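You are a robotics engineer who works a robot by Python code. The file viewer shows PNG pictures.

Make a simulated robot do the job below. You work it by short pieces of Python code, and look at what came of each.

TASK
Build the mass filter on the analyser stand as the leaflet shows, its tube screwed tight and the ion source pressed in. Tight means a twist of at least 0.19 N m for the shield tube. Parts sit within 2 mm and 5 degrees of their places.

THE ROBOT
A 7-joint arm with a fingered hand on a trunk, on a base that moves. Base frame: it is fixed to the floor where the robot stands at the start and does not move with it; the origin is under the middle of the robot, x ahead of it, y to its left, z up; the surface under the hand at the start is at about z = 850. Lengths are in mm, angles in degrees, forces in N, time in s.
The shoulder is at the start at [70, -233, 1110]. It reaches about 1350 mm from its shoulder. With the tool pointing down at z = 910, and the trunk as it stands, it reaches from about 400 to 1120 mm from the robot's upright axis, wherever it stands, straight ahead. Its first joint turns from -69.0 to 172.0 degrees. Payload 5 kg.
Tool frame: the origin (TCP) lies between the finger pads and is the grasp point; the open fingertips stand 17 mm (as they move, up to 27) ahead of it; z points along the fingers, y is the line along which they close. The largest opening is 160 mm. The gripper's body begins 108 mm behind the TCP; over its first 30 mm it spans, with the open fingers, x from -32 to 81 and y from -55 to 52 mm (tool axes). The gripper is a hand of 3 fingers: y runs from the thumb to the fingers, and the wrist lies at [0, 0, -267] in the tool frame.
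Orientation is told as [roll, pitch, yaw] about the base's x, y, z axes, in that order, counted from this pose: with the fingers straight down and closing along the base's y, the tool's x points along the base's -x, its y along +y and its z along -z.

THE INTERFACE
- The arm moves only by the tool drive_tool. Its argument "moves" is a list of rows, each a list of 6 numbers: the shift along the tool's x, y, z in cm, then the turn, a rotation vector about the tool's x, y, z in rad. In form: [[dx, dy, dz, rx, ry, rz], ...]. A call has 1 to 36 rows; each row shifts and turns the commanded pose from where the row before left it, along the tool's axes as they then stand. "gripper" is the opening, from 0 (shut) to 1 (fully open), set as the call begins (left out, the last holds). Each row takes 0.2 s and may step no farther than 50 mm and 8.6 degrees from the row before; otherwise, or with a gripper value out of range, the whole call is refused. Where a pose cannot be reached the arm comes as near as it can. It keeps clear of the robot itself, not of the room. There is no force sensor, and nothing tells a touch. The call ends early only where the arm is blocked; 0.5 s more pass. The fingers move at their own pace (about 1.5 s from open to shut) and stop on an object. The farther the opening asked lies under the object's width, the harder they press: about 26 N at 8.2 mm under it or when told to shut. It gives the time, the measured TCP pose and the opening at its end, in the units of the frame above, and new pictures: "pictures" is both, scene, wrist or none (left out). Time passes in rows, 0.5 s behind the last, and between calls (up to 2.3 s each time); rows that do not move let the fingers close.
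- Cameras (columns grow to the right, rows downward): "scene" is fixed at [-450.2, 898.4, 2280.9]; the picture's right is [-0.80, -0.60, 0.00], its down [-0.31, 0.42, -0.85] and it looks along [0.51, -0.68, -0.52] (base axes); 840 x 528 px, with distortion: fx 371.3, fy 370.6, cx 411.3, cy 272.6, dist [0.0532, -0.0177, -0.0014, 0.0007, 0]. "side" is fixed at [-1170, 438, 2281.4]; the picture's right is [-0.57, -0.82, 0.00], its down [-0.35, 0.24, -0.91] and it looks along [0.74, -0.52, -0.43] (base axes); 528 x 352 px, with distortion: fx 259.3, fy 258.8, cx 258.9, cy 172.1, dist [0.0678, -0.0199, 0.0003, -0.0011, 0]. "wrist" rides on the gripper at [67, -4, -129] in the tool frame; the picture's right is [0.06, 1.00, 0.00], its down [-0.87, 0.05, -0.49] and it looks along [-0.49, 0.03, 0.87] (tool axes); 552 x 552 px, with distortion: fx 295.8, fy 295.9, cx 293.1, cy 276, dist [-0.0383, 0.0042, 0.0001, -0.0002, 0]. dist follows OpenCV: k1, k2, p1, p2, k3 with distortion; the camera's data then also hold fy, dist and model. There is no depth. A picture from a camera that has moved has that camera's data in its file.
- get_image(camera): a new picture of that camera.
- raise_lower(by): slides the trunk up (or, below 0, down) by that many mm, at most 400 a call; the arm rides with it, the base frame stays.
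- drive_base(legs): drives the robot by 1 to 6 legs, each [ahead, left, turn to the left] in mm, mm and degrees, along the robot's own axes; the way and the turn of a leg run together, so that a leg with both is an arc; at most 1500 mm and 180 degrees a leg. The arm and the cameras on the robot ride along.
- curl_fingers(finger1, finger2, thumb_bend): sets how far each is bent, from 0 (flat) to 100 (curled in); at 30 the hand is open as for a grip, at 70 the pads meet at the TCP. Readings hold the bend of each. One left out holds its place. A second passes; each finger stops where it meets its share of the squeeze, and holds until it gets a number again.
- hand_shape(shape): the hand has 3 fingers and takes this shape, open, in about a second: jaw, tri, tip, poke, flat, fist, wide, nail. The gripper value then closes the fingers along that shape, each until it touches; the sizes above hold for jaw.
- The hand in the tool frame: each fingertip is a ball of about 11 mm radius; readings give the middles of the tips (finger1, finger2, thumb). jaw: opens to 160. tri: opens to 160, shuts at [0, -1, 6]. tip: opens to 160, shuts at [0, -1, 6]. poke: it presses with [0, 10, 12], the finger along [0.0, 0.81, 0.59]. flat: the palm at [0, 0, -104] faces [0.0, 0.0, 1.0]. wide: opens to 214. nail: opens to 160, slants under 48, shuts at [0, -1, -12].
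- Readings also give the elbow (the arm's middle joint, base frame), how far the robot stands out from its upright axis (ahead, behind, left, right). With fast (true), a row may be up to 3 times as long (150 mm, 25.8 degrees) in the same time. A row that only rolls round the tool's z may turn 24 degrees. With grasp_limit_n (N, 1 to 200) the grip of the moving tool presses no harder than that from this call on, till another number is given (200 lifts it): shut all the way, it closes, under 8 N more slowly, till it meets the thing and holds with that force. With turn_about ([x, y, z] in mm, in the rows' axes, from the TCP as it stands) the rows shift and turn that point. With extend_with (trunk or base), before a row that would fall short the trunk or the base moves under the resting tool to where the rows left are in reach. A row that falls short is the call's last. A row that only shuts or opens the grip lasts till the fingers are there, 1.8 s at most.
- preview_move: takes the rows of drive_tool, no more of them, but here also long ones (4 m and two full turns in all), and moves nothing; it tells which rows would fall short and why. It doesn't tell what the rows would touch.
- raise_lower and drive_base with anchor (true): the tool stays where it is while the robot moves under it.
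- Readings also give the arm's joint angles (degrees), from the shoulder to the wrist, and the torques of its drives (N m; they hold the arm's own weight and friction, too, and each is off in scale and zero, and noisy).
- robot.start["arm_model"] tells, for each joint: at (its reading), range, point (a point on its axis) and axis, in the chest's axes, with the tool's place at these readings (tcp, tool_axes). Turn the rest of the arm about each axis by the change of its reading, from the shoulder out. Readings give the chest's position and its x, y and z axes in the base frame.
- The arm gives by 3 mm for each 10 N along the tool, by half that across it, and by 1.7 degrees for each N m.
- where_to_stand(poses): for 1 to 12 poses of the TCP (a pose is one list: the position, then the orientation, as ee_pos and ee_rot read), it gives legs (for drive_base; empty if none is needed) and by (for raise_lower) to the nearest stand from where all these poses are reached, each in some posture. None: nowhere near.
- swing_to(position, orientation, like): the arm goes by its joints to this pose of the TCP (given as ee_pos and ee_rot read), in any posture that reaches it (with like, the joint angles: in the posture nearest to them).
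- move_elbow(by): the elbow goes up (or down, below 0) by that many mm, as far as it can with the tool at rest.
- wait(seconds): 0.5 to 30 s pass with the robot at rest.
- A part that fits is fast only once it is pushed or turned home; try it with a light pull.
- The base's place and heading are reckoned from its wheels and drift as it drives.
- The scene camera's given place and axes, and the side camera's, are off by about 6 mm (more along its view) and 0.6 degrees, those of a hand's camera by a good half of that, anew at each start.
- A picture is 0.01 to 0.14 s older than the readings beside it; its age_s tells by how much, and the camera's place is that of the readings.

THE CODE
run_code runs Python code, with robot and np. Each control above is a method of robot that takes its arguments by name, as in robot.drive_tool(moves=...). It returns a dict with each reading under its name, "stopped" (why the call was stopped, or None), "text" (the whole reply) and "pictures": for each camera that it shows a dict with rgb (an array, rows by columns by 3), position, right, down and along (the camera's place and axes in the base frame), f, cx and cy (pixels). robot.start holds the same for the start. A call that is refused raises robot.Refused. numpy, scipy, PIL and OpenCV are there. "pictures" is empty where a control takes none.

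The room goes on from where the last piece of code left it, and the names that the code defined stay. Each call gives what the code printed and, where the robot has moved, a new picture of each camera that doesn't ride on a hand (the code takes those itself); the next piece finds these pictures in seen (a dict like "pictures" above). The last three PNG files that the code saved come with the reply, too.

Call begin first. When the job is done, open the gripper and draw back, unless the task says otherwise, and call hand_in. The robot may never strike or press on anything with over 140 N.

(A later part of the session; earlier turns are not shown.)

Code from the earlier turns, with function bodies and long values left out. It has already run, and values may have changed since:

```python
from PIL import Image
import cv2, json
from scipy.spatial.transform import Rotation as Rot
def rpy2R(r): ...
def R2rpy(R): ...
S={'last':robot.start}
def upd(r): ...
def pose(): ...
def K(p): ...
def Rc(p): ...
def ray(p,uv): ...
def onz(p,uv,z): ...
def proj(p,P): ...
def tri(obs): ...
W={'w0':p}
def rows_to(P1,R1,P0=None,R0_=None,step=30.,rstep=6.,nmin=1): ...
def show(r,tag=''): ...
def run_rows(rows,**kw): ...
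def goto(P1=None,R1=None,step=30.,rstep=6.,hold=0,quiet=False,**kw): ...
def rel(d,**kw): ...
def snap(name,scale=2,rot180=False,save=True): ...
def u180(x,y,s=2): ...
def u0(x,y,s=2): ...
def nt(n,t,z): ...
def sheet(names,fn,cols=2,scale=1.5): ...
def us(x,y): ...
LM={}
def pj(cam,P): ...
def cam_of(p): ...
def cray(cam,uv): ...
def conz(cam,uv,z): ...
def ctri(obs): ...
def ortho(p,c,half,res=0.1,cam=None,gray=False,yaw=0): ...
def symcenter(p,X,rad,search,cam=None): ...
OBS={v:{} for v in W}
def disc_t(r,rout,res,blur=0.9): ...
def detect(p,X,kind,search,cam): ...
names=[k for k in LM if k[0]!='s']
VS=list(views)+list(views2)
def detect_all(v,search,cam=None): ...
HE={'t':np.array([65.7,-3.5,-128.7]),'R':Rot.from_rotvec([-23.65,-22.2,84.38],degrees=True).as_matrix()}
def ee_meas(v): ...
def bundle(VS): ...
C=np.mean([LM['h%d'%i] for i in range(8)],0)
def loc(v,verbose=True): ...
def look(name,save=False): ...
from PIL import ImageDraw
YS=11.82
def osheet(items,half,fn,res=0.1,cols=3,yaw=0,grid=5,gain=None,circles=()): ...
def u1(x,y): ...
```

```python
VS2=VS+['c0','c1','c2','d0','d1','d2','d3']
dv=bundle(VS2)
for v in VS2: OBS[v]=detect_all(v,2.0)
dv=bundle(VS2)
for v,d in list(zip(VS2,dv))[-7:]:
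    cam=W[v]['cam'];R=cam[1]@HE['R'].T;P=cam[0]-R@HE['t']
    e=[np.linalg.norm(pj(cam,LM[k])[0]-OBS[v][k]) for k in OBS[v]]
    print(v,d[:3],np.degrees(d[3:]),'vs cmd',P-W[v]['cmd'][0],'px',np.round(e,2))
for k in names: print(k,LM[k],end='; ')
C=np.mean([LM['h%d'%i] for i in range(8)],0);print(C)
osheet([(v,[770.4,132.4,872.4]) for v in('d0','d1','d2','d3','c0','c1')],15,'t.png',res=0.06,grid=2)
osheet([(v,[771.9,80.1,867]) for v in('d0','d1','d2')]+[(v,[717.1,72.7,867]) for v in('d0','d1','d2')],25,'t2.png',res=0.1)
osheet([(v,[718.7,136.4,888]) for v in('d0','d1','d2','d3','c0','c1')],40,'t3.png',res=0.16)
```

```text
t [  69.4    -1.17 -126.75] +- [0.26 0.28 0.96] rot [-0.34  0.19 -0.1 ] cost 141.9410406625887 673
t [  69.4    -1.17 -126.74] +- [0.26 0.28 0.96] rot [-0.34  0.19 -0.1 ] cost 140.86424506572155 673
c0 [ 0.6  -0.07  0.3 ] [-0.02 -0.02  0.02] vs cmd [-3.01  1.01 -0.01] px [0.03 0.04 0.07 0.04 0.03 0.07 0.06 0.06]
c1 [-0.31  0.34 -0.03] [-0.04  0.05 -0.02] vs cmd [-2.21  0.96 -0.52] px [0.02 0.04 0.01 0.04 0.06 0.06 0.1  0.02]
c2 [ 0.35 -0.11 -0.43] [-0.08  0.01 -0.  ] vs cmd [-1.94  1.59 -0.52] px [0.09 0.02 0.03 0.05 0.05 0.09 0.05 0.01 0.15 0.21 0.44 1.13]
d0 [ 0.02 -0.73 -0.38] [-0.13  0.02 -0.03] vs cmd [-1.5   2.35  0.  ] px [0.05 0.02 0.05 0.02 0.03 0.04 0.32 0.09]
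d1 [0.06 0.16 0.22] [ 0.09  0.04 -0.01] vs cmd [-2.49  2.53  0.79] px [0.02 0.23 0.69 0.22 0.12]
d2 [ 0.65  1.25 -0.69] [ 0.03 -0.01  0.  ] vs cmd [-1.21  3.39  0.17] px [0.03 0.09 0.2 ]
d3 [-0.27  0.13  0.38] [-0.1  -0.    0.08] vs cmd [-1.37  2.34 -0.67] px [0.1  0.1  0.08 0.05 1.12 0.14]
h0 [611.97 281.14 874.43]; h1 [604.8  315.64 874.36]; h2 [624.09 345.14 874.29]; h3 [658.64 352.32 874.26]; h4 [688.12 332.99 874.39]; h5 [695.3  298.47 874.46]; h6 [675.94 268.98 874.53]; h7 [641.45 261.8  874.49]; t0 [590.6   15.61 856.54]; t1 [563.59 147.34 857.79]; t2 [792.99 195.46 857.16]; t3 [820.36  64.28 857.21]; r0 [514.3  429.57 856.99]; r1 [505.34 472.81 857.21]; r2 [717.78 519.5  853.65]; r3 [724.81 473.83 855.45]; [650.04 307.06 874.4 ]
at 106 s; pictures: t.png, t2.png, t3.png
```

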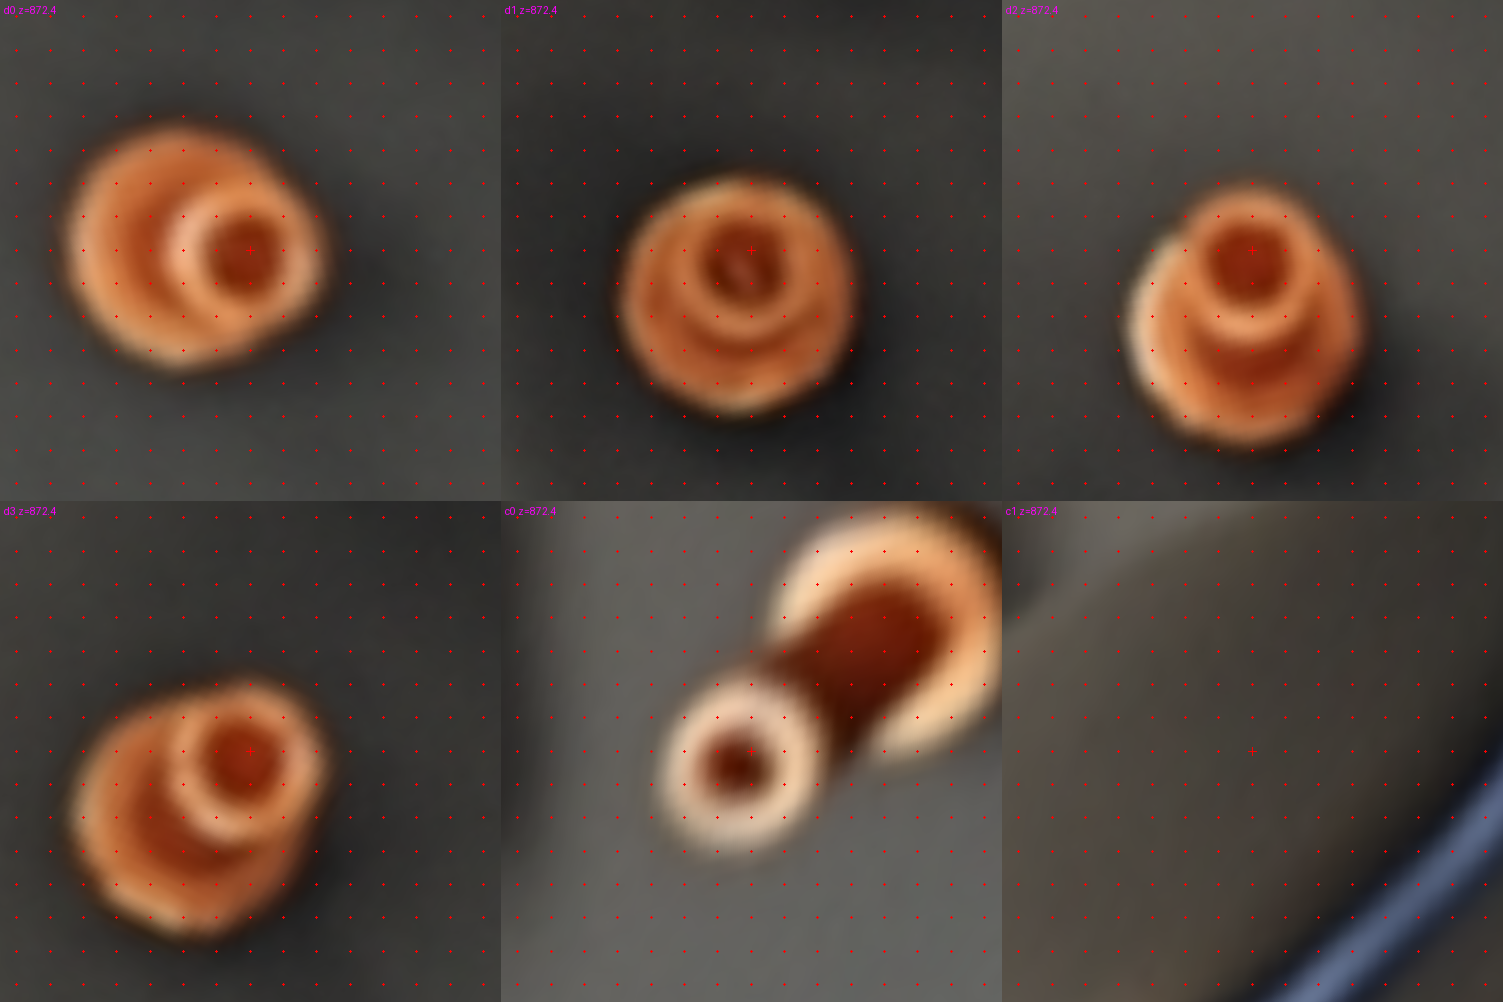

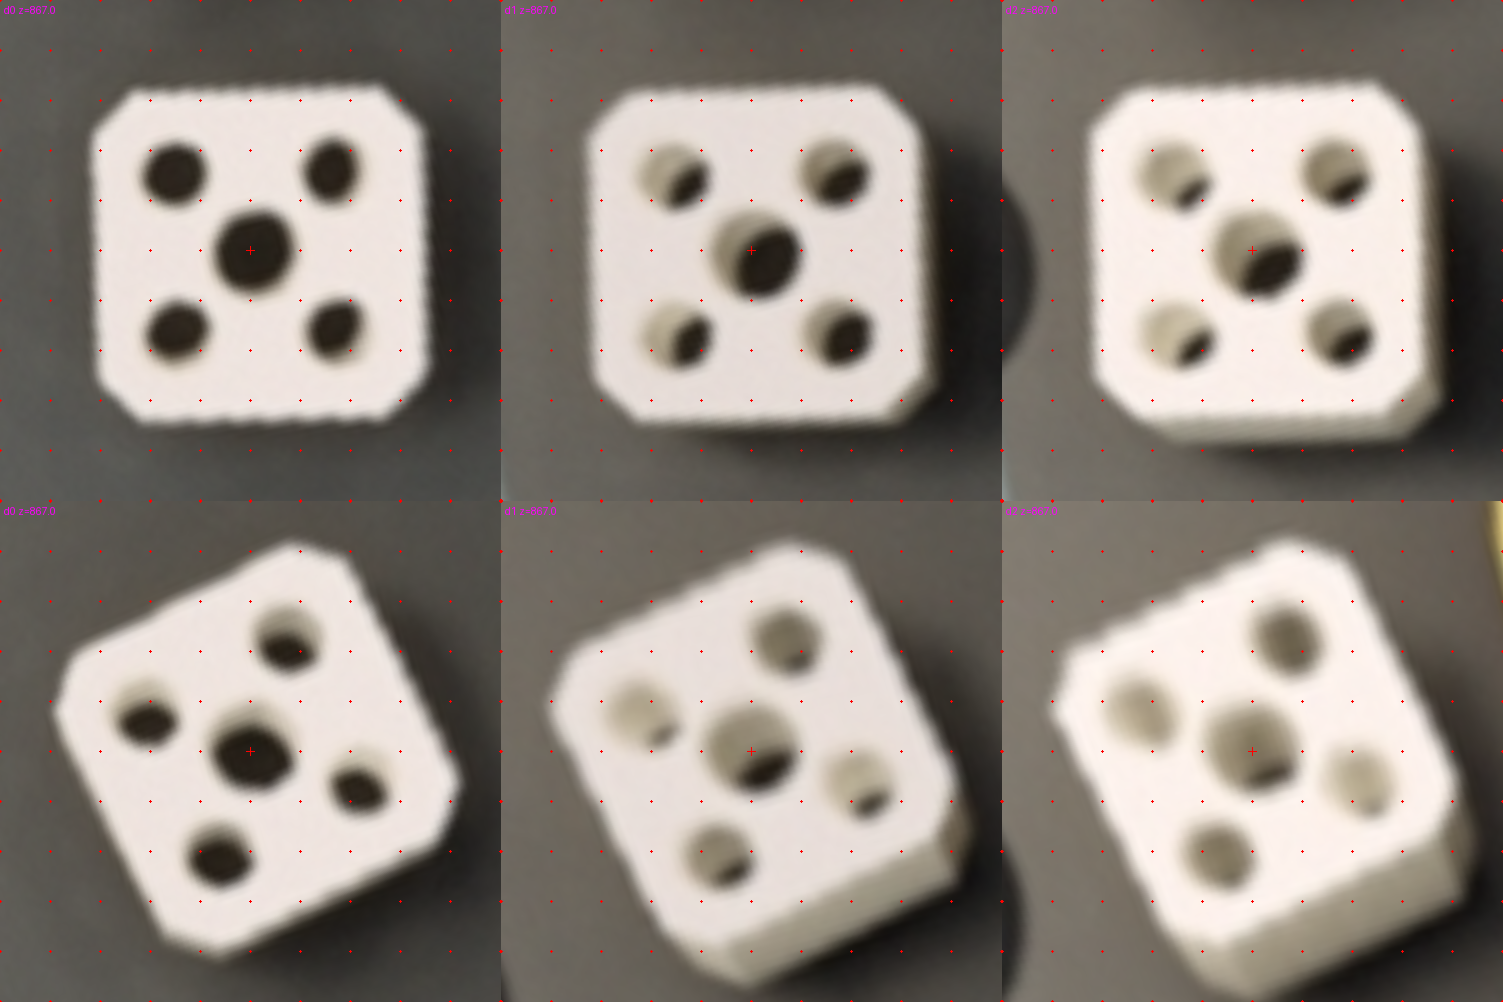

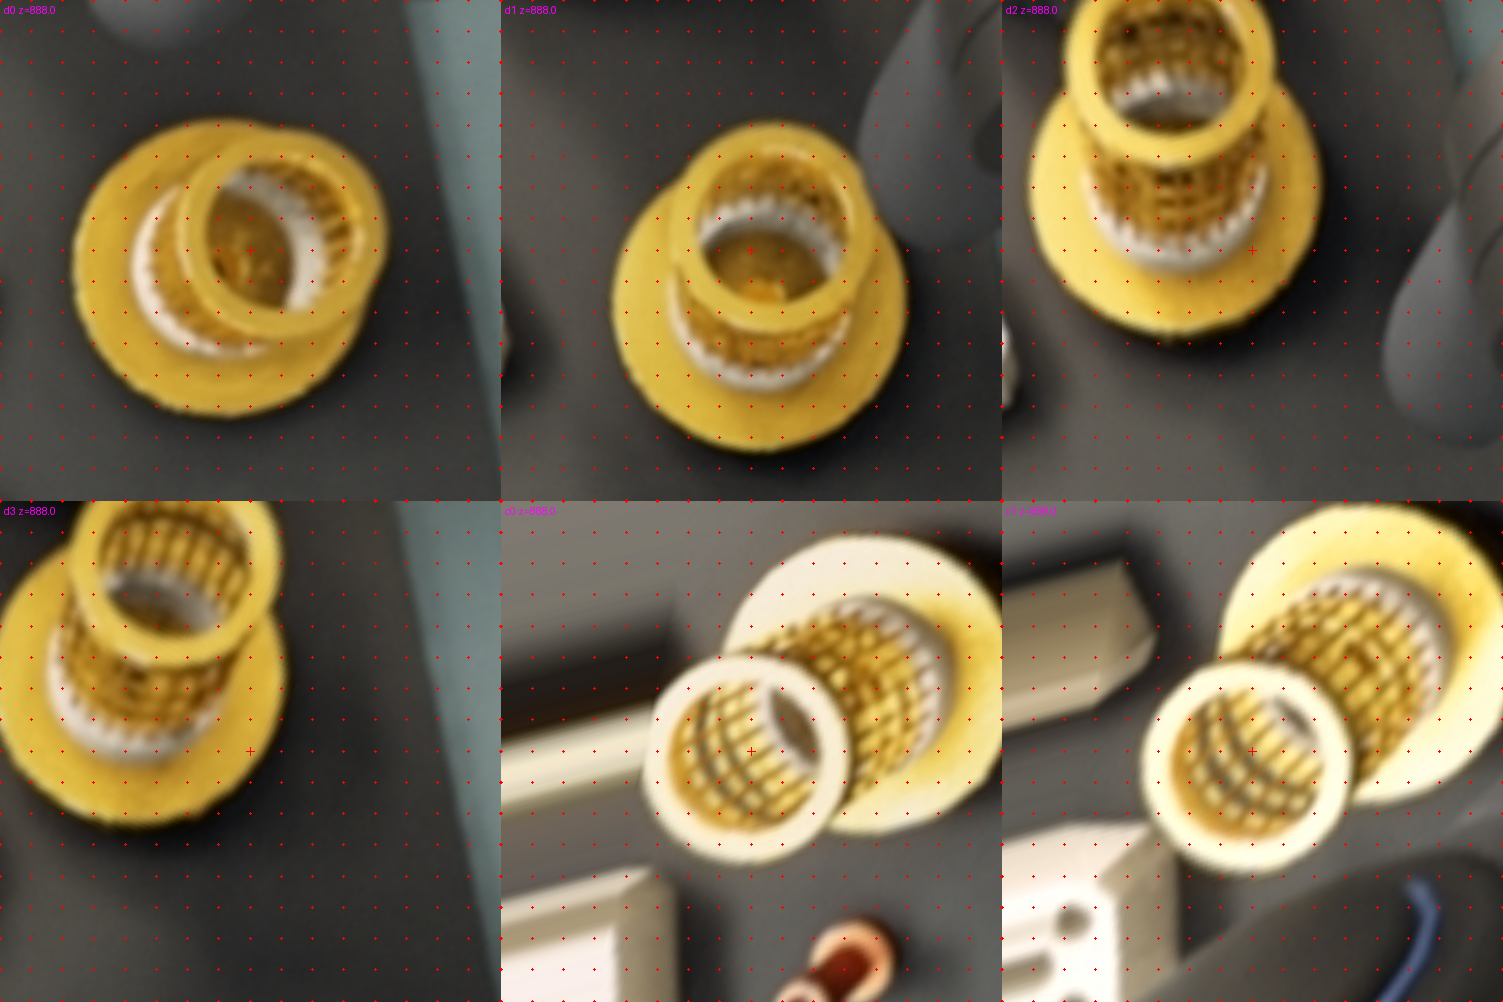

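```python
def o2uv(v,c,half,res,px,py,yaw=0):
    n=int(round(2*half/res))+1;c0=(n-1)/2;a=(py%n-c0)*res;b=(px%n-c0)*res
    cs,sn=np.cos(np.radians(yaw)),np.sin(np.radians(yaw))
    return pj(cam_of(W[v]),[c[0]+cs*a-sn*b,c[1]+sn*a+cs*b,c[2]])[0]
c=[718.7,136.4,888]
print('ring',ctri([(v,o2uv(v,c,40,.16,*q)) for v,q in dict(d0=(283,233),d1=(771,227),c0=(746,758),c1=(1246,766)).items()]))
print('disc',ctri([(v,o2uv(v,c,40,.16,*q)) for v,q in dict(d0=(222,268),d1=(760,305),c0=(868,684),c1=(1366,652)).items()]))
for v,q,q2 in (('d2',(1170,62),(1176,188)),('d3',(176,560),(139,678))):
    print(v,conz(W[v]['cam'],[o2uv(v,c,40,.16,*q)],893),conz(W[v]['cam'],[o2uv(v,c,40,.16,*q2)],864))
for v in('d1','d2','d3'):
    P,R=W[v]['tcp'];print(v,W[v]['rd']['fingertips'],P+np.array(W[v]['rd']['fingertips'])@R.T)
look('e0');sheet(['e0'],'sh1.png',cols=1,scale=2)
```

```text
ring (array([717.33, 139.46, 892.83]), array([0.33, 0.35, 0.15, 0.02]))
disc (array([717.53, 139.44, 866.56]), array([0.24, 0.5 , 0.04, 0.32]))
d2 [[692.97 123.45 893.  ]] [[690.85 123.58 864.  ]]
d3 [[692.07 123.23 893.  ]] [[690.78 124.18 864.  ]]
d1 [[15.8, 49.9, 6.7], [-15.0, 49.7, 7.5], [0.3, -51.9, 5.3]] [[764.06  62.25 929.29]
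 [733.89  56.09 928.42]
 [727.87 158.66 930.65]]
d2 [[15.8, 49.9, 6.7], [-15.0, 49.7, 7.5], [0.3, -51.9, 5.3]] [[790.6   67.94 918.3 ]
 [760.42  61.84 917.48]
 [754.61 164.42 919.67]]
d3 [[15.8, 49.9, 6.7], [-15.0, 49.7, 7.5], [0.3, -51.9, 5.3]] [[752.84  61.08 927.47]
 [726.32  76.73 926.66]
 [790.61 156.87 928.93]]
 loc e0 TCP [ 762.48  111.54 1050.04] [ -0.18   0.13 149.96] vs cmd [-2.52  1.54  0.04] hhhhhtttr px 0.15
at 106 s; pictures: sh1.png
```

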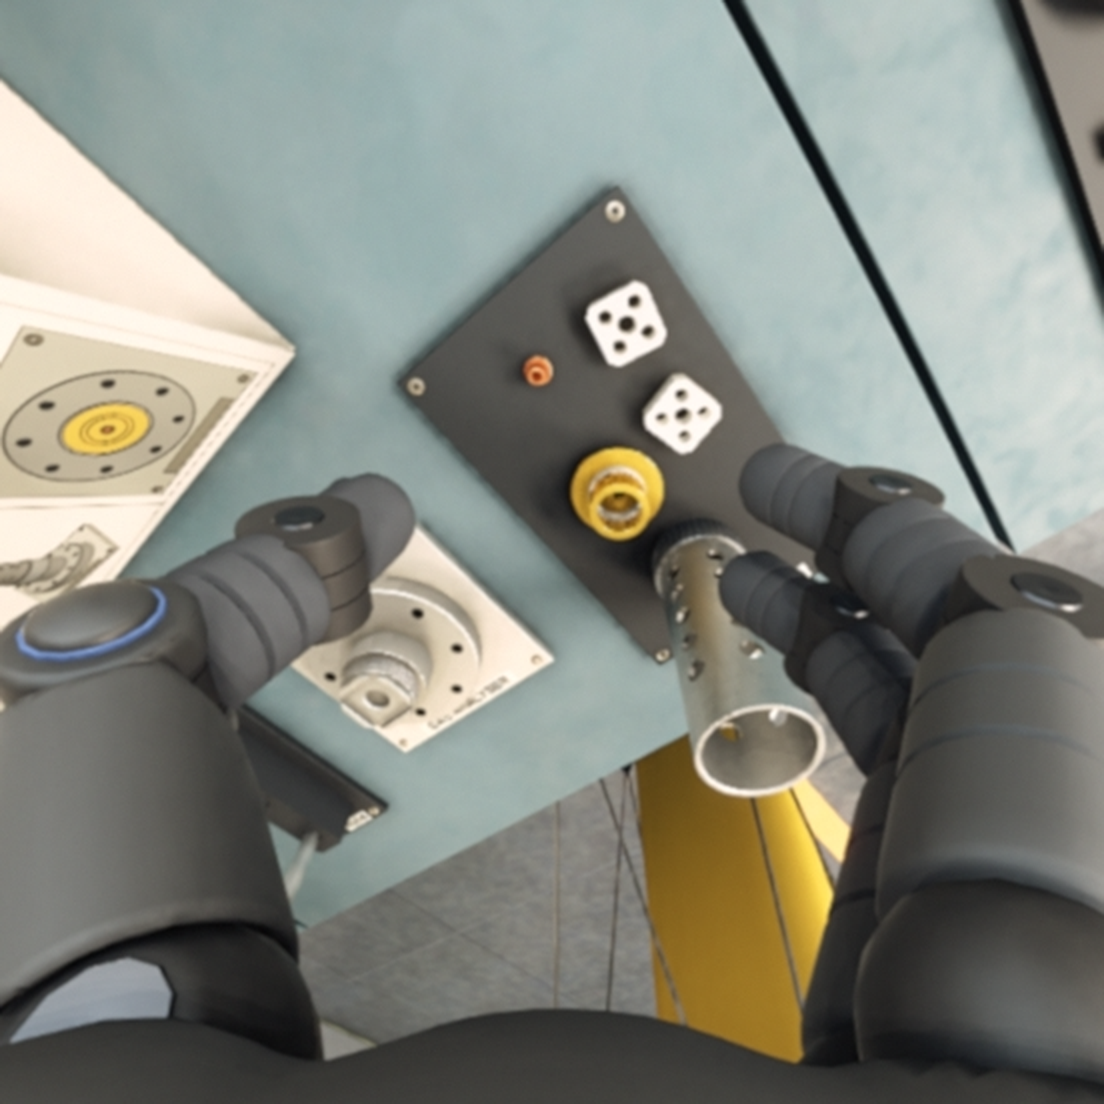

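```python
goto([650,300,1060],[0,0,12])
def grip(g,n=1,**kw):
    r=run_rows([[0.]*6]*n,gripper=g,**kw); return r
def tipoverlay(v,scale=3,box=(150,170,450,400)):
    p=W[v];im=Image.fromarray(p['rgb']).crop(box);im=im.resize((im.size[0]*scale,im.size[1]*scale),Image.LANCZOS);d=ImageDraw.Draw(im)
    cam=(HE['t'],HE['R'])
    for t in p['rd']['fingertips']:
        t=np.array(t);ax=(t-cam[0]);ax/=np.linalg.norm(ax);e1=np.cross(ax,[0,1,0]);e1/=np.linalg.norm(e1);e2=np.cross(ax,e1)
        th=np.radians(np.arange(0,360,10));pts=t+11*(np.outer(np.cos(th),e1)+np.outer(np.sin(th),e2))
        for u in (pj(cam,pts)+.5-box[:2])*scale: d.ellipse([u[0]-1,u[1]-1,u[0]+1,u[1]+1],fill=(255,0,0))
    u=(pj(cam,[0,0,0])[0]+.5-box[:2])*scale;d.ellipse([u[0]-2,u[1]-2,u[0]+2,u[1]+2],fill=(0,255,0))
    d.text((4,4),v,fill=(255,0,255));return im
def grid_im(ims,cols,fn):
    w,h=ims[0].size;out=Image.new('RGB',(w*cols,h*((len(ims)+cols-1)//cols)))
    for i,t in enumerate(ims):out.paste(t,((i%cols)*w,(i//cols)*h))
    out.save(fn)
ims=[]
for sh in('tip','tri','jaw','nail'):
    upd(robot.hand_shape(shape=sh))
    for g in(0.2,0.06,0.0):
        r=grip(g); print(sh,g,r['width'],r['bend'],r['fingertips']); snap('%s%.2f'%(sh,g),save=False); ims.append(tipoverlay('%s%.2f'%(sh,g),scale=2,box=(170,190,430,390)))
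grid_im(ims,3,'t.png')
```

```text
t 111.1 pos [646.5, 301.0, 1060.0] rot [-0.2, 0.1, 11.6] w 80.3 err [-3.5  1.   0. ] [-0.22  0.06 -0.4 ] 
tip 0.2 31.1 [63.0, 63.0, 62.0] [[14.7, 24.4, 5.7], [-14.9, 23.6, 6.0], [0.4, -26.8, 4.6]]
tip 0.06 8.5 [68.0, 68.0, 68.0] [[14.7, 14.9, 5.8], [-14.8, 14.0, 6.1], [-0.8, -15.8, 5.3]]
tip 0.0 0.2 [72.0, 72.0, 72.0] [[14.9, 5.4, 5.6], [-14.7, 5.2, 5.7], [0.3, -6.3, 1.2]]
tri 0.2 31.0 [63.0, 63.0, 62.0] [[15.3, 24.3, 6.0], [-14.9, 25.0, 6.2], [-0.1, -26.7, 4.4]]
tri 0.06 9.3 [70.0, 70.0, 68.0] [[15.0, 10.6, 3.9], [-15.1, 11.6, 4.0], [0.2, -10.8, 2.8]]
tri 0.0 0.0 [72.0, 72.0, 72.0] [[14.7, 5.3, 4.0], [-14.5, 5.1, 4.6], [0.0, -4.3, 3.0]]
jaw 0.2 31.9 [63.0, 63.0, 62.0] [[15.1, 24.7, 5.8], [-15.1, 24.6, 5.6], [0.5, -26.4, 4.1]]
jaw 0.06 8.1 [68.0, 68.0, 68.0] [[14.9, 15.2, 7.6], [-14.7, 15.2, 6.4], [0.1, -16.5, 5.2]]
jaw 0.0 0.0 [72.0, 72.0, 70.0] [[14.7, 4.7, 5.1], [-14.6, 5.7, 5.3], [0.2, -5.3, 4.1]]
nail 0.2 32.3 [67.0, 67.0, 52.0] [[15.0, 26.2, -11.1], [-15.1, 26.0, -11.3], [0.5, -28.3, -14.2]]
nail 0.06 7.3 [74.0, 74.0, 60.0] [[15.1, 12.0, -13.2], [-14.3, 12.6, -13.6], [0.4, -14.3, -14.7]]
nail 0.0 0.0 [77.0, 77.0, 86.0] [[14.8, 5.3, -14.4], [-15.1, 4.9, -13.9], [-0.3, -6.6, -16.6]]
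at 136 s; pictures: scene, side, t.png
```

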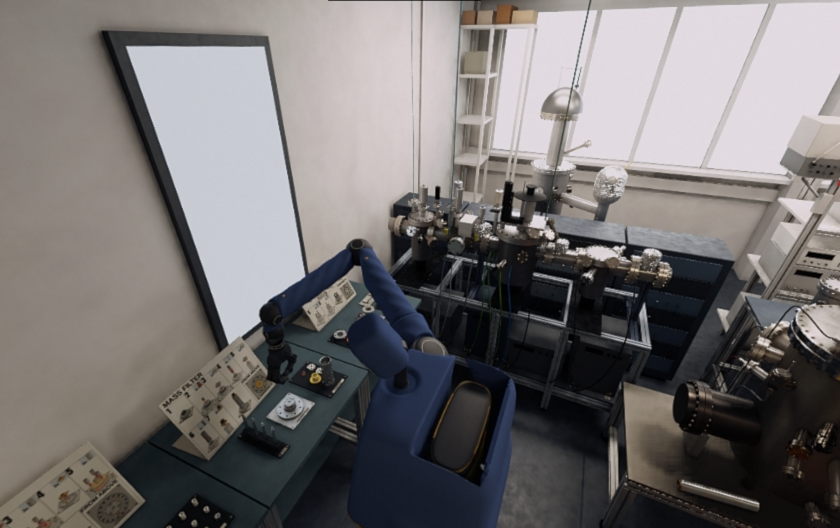

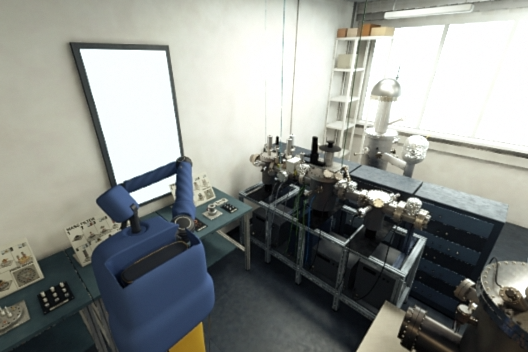

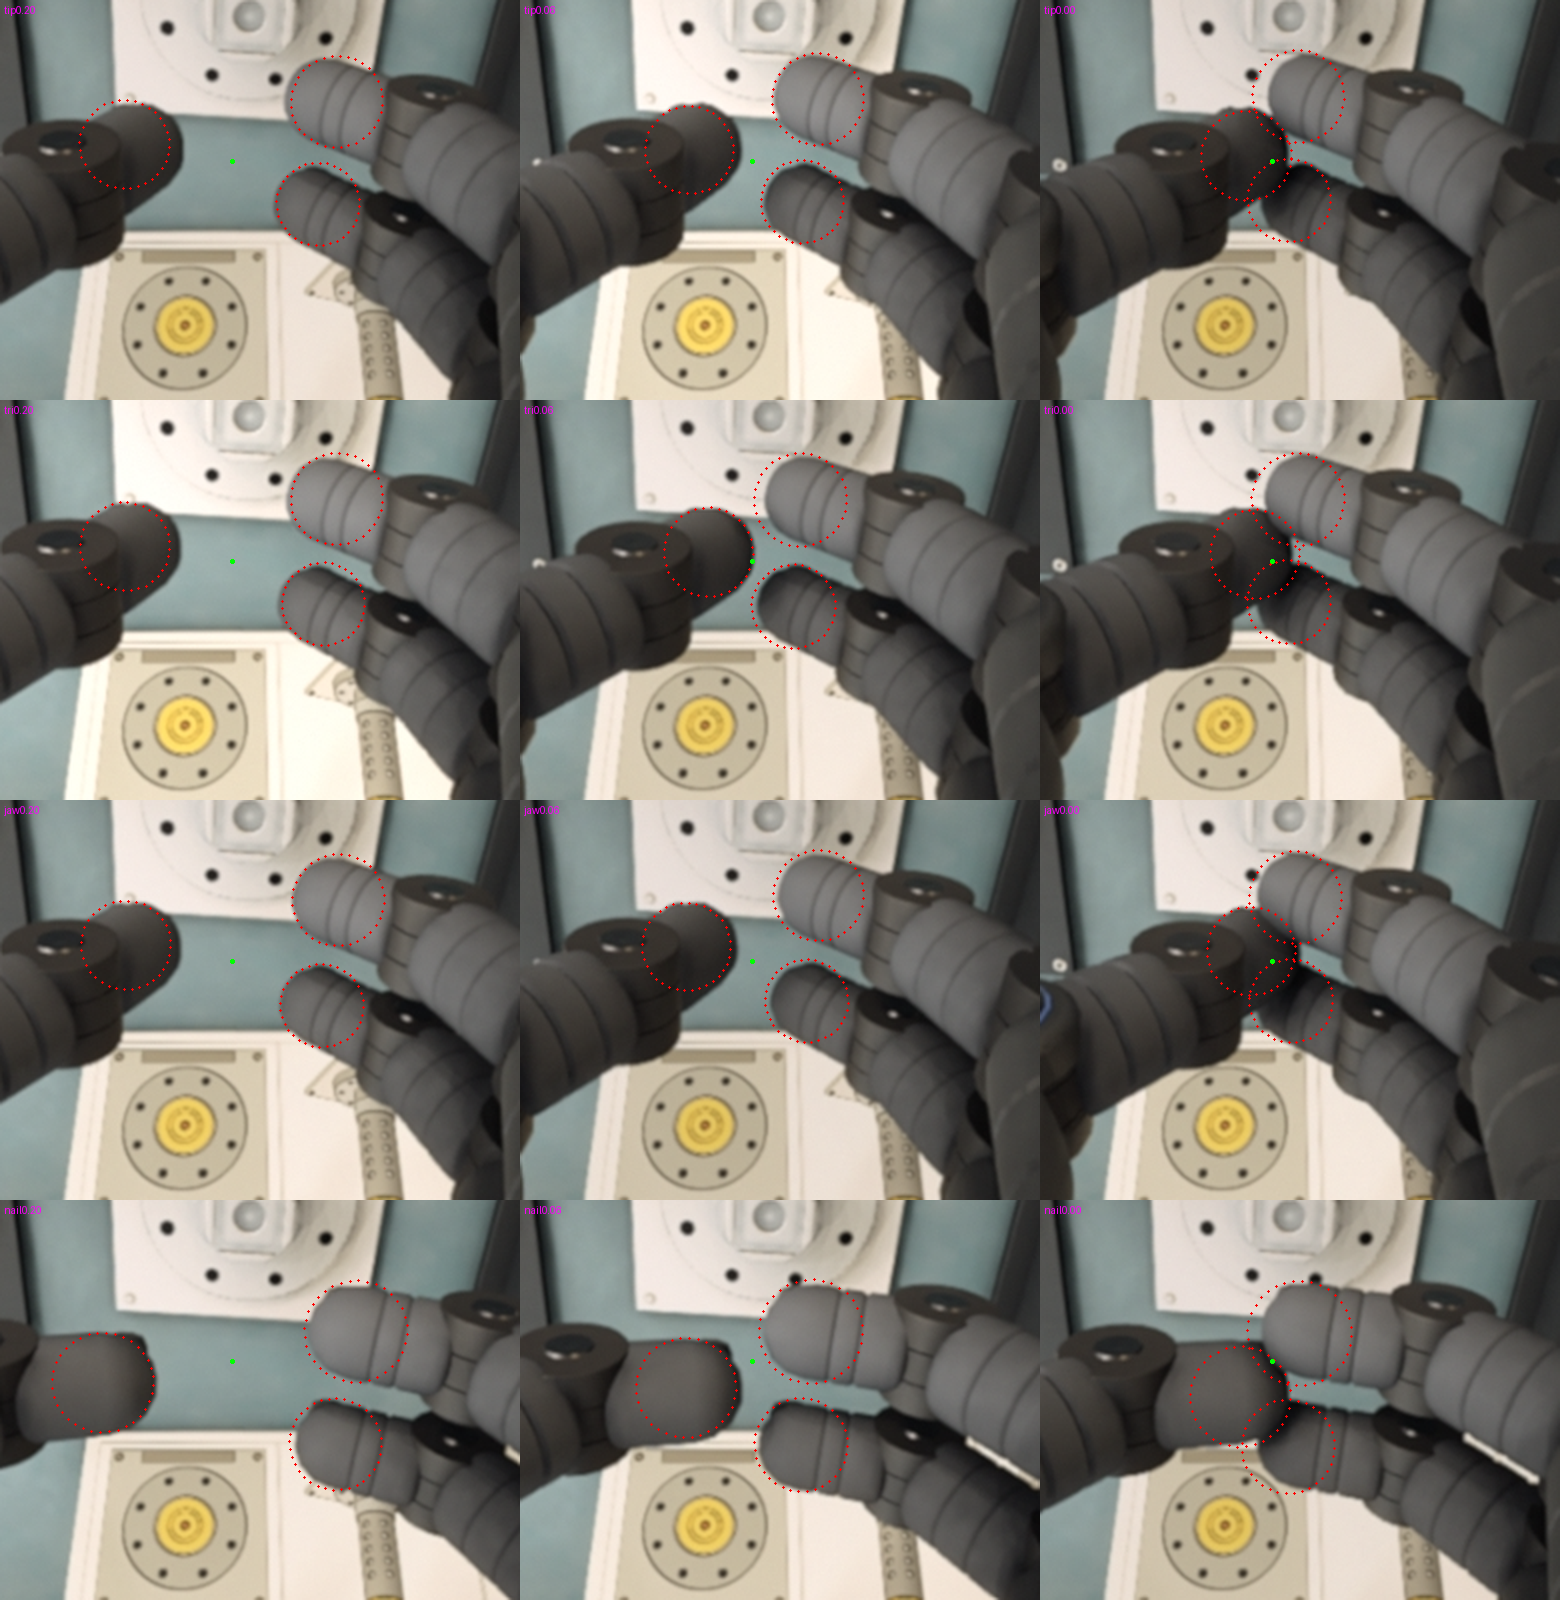

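```python
upd(robot.hand_shape(shape='jaw')); grip(0.6)
goto([630,380,1050],[0,0,102]); 
goto([625,415,985],[0,0,102],hold=3); look('f0')
goto([625,415,985],rpy2R([0,0,102])@Rot.from_rotvec([0,-25,0],degrees=True).as_matrix(),hold=3); look('f1')
goto([625,415,1040],[0,0,102]);
goto([610,490,1025],[0,0,102],hold=3); look('f2')
goto([600,470,1030],[0,0,12],hold=3); look('f3')
sheet(['f0','f1','f2','f3'],'sh1.png')
```

```text
t 142.5 pos [626.2, 380.6, 1048.4] rot [0.1, -0.1, 101.9] w 94.9 err [-3.8  0.6 -1.6] [ 0.08  0.12 -0.1 ] 
 t 143.8 pos [621.5, 416.0, 983.4] rot [0.0, -0.1, 101.8] w 94.9 err [-3.5  1.  -1.6] [ 0.1   0.02 -0.2 ] 
 loc f0 TCP [623.36 415.94 983.15] [  0.05  -0.04 101.84] vs cmd [-1.64  0.94 -1.85] hhhhr px 0.04
 t 145.7 pos [623.7, 415.8, 983.5] rot [-0.2, -25.0, 101.9] w 94.9 err [-1.3  0.8 -1.5] [ 0.04 -0.18 -0.18] 
 loc f1 TCP [624.26 416.46 982.76] [ -0.15 -25.   101.92] vs cmd [-0.74  1.46 -2.24] hhrr px 0.19
 t 148.0 pos [622.3, 416.6, 1037.6] rot [0.0, -0.1, 102.1] w 94.9 err [-2.7  1.6 -2.4] [0.1  0.02 0.1 ] 
 t 150.3 pos [606.4, 490.9, 1023.8] rot [0.0, -0.1, 102.1] w 94.9 err [-3.6  0.9 -1.2] [0.1  0.02 0.1 ] 
 loc f2 TCP [ 607.26  491.02 1023.84] [  0.11  -0.13 102.13] vs cmd [-2.74  1.02 -1.16] rr px 0.34
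 t 154.0 pos [596.9, 471.5, 1026.6] rot [0.0, 0.1, 12.2] w 94.9 err [-3.1  1.5 -3.4] [-0.02  0.1   0.2 ] 
 loc f3 TCP [ 596.24  471.5  1027.74] [-0.01  0.09 12.19] vs cmd [-3.76  1.5  -2.26] hhhhhhhtrrr px 0.1
at 154 s; pictures: scene, side, sh1.png
```

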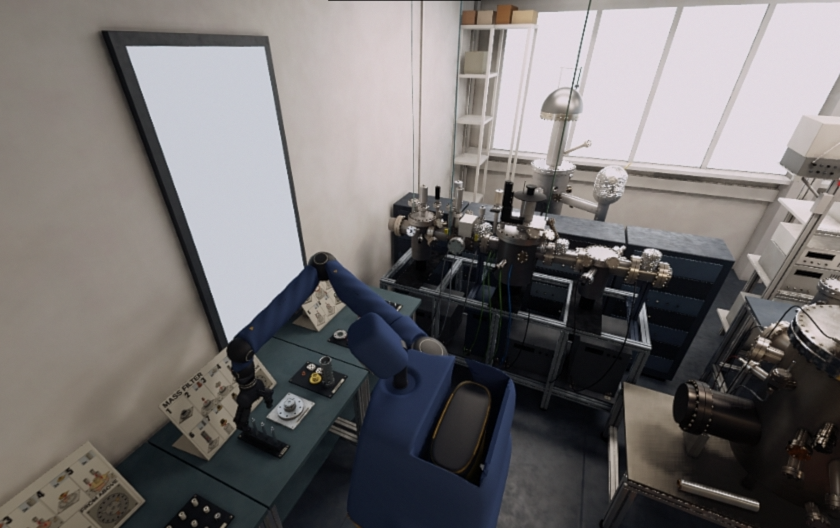

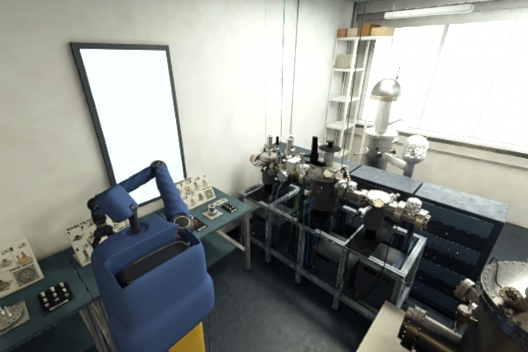

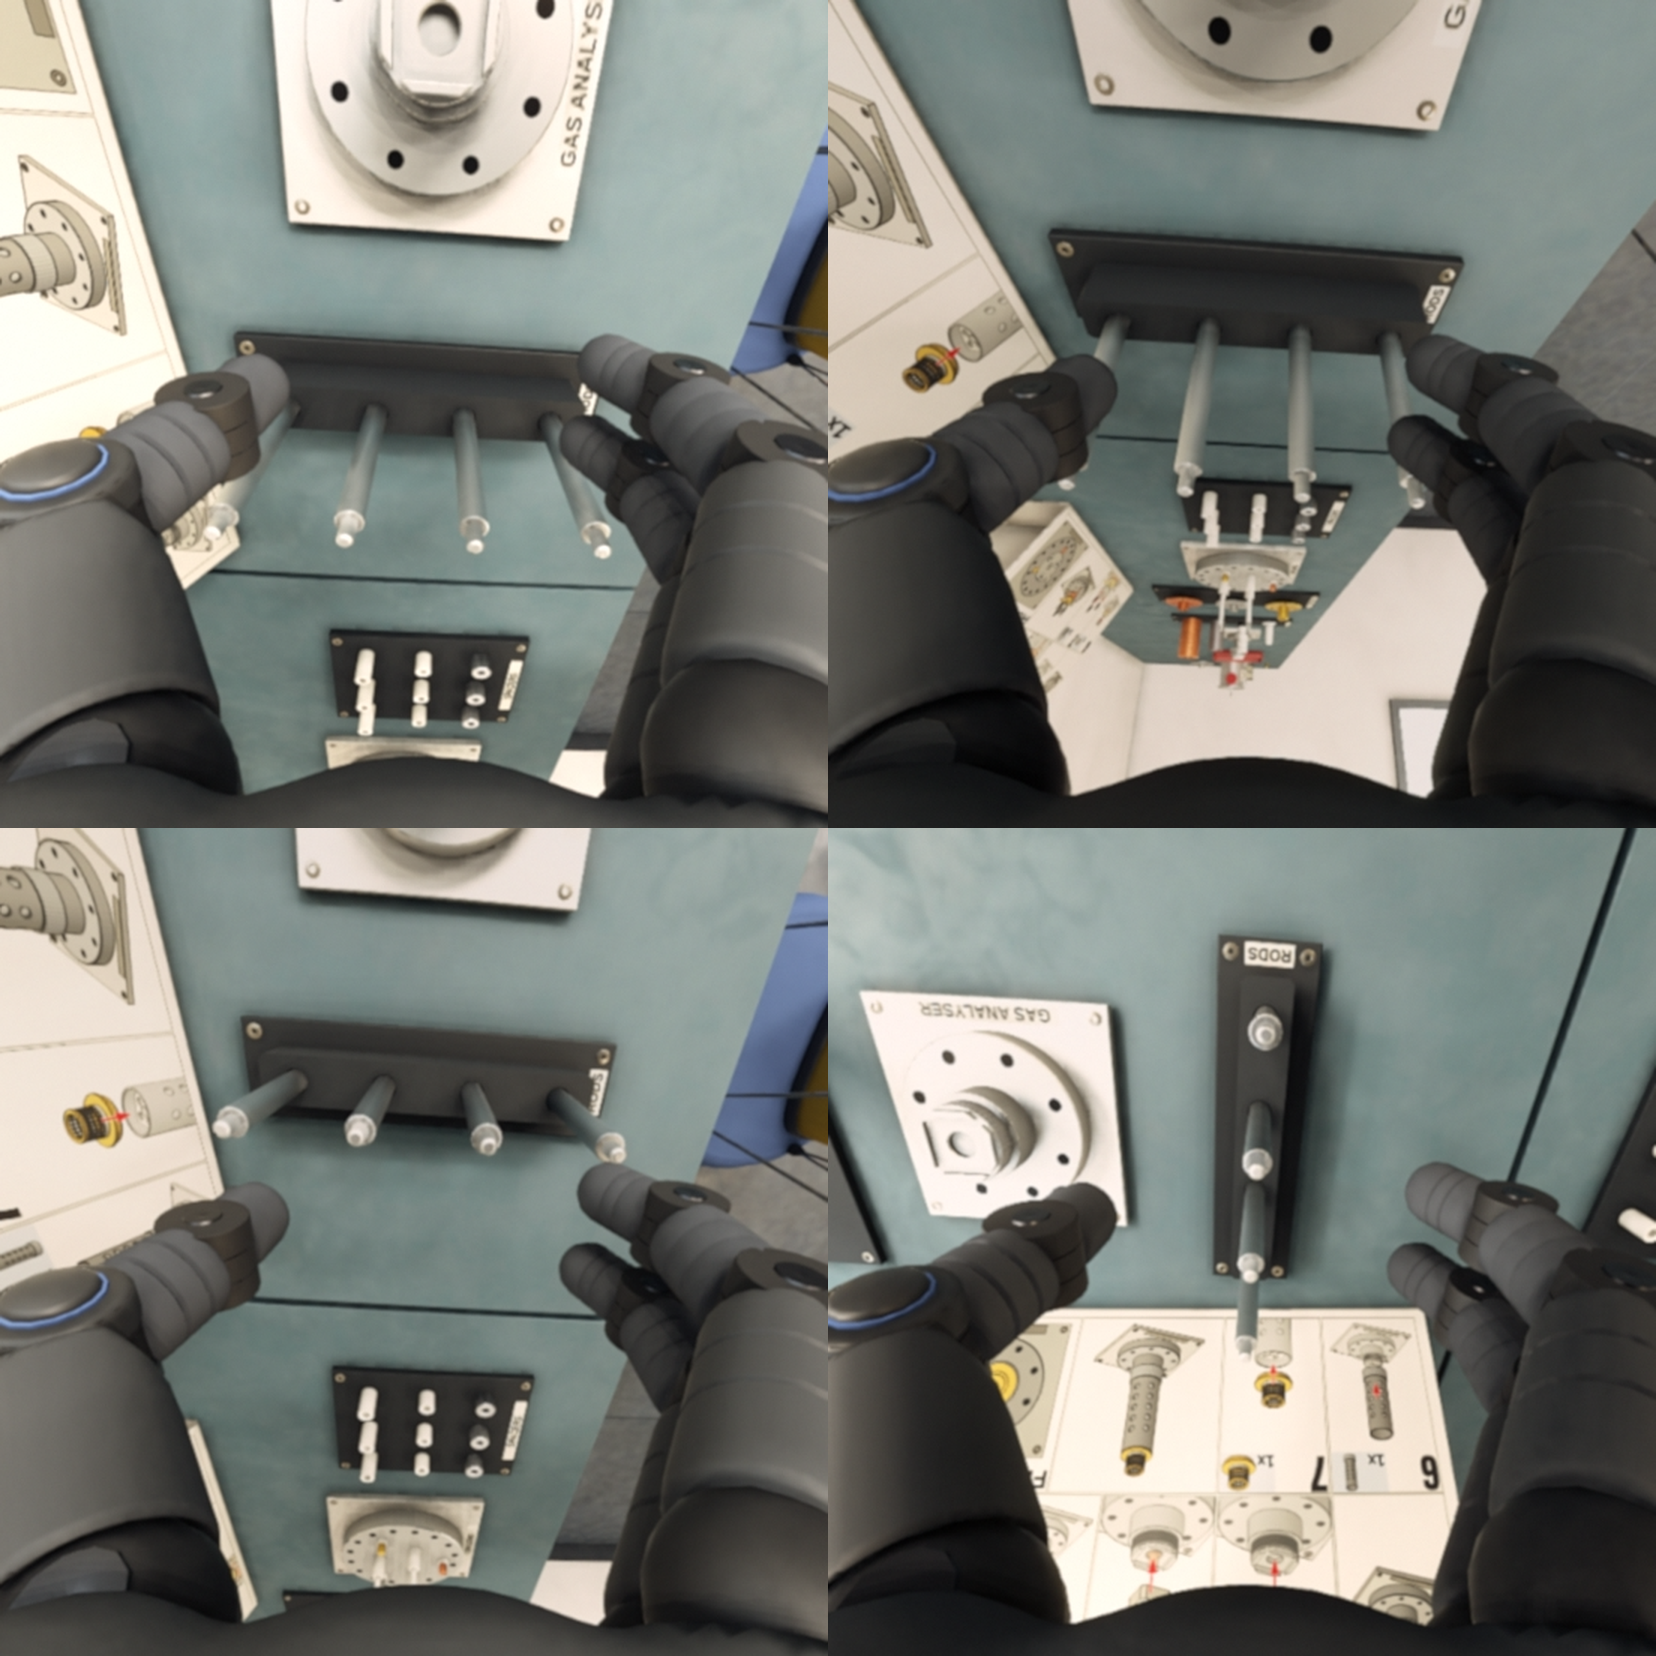

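```python
VS2=VS2+['e0','f0','f1','f2','f3']
dv=bundle(VS2)
for v in VS2: OBS[v]=detect_all(v,2.0)
dv=bundle(VS2);C=np.mean([LM['h%d'%i] for i in range(8)],0);print(C,[LM['r%d'%i] for i in range(4)])
RT=[]
for i,o in enumerate([dict(f0=(603,551),f1=(1417,502),f2=(619,1155),f3=(1265,1036)),dict(f0=(475,547),f1=(1302,497),f2=(489,1147),f3=(1256,1172)),dict(f0=(344,541),f1=(1184,491),f2=(353,1137),f3=(1250,1277)),dict(f0=(211,534),f2=(222,1129),f3=(1245,1357))]):
    X,e=ctri([(v,us(*u)) for v,u in o.items()]);print(i,X,e);RT.append(X)
def vortho(v,c,hw,z0,z1,res=0.1,cam=None,grid=2,gain=None):
    p=W[v];cam=cam or cam_of(p);d=np.array([c[0],c[1],0])-cam[0]*[1,1,0];d/=np.linalg.norm(d);e=np.array([d[1],-d[0],0])
    a=np.arange(-hw,hw+1e-6,res);z=np.arange(z1,z0-1e-6,-res);A,Z=np.meshgrid(a,z)
    Pw=np.c_[c[0]+e[0]*A.ravel(),c[1]+e[1]*A.ravel(),Z.ravel()];uv=pj(cam,Pw).astype(np.float32)
    I=cv2.remap(p['rgb'].astype(np.float32),uv[:,0].reshape(A.shape),uv[:,1].reshape(A.shape),cv2.INTER_CUBIC)
    if gain: lo,hi=np.percentile(I,[0.5,99.7]);I=(I-lo)/(hi-lo)*255
    im=Image.fromarray(I.clip(0,255).astype(np.uint8));dr=ImageDraw.Draw(im)
    for zz in np.arange(np.ceil(z0/grid)*grid,z1,grid):
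        for aa in np.arange(-(hw//grid)*grid,hw+.01,grid):
            x,y=(aa+hw)/res,(z1-zz)/res;s=2 if aa==0 else 0;dr.line([x-s,y,x+s+1,y],fill=(255,0,0))
        if zz%10==0: dr.text((2,(z1-zz)/res-5),'%d'%zz,fill=(255,255,0))
    dr.text((30,2),v+' el %.0f'%np.degrees(np.arctan2(cam[0][2]-(z0+z1)/2,np.linalg.norm(cam[0][:2]-np.array(c[:2])))),fill=(255,0,255))
    return im
grid_im([vortho('f1',RT[1],12,955,995,.07),vortho('f1',RT[2],12,955,995,.07),vortho('f0',RT[1],12,955,995,.07),vortho('f3',RT[2],12,955,995,.07)],4,'t.png')
grid_im([vortho('f1',RT[1],20,845,995,.15,grid=5,gain=1),vortho('f1',RT[2],20,845,995,.15,grid=5,gain=1),vortho('f0',RT[1],20,845,995,.15,grid=5,gain=1),vortho('d0',RT[1],20,845,995,.15,grid=5,gain=1),vortho('b0',RT[1],20,845,995,.15,grid=5,gain=1)],5,'t2.png')
grid_im([vortho('d0',C,35,850,930,.12,grid=5,gain=1),vortho('d3',C,35,850,930,.12,grid=5,gain=1),vortho('d1',[623.8,98.8],35,850,930,.12,grid=5,gain=1)],3,'t3.png')
```

```text
t [  69.37   -1.25 -126.87] +- [0.22 0.22 0.8 ] rot [-0.34  0.2  -0.06] cost 162.0641036187854 765
t [  69.37   -1.25 -126.87] +- [0.22 0.22 0.8 ] rot [-0.34  0.2  -0.06] cost 161.81286065537884 765
[650.13 307.14 874.36] [array([514.42, 429.82, 857.05]), array([505.39, 473.18, 857.1 ]), array([718.05, 519.7 , 853.6 ]), array([724.95, 473.77, 855.9 ])]
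0 [541.95 458.32 987.27] [0.17 0.31 0.77 0.52]
1 [591.11 468.77 987.43] [0.35 0.27 0.42 0.14]
2 [640.66 479.07 987.4 ] [0.4  0.04 0.65 0.34]
3 [689.33 489.19 987.31] [0.76 0.66 0.36]
at 154 s; pictures: t.png, t2.png, t3.png
```

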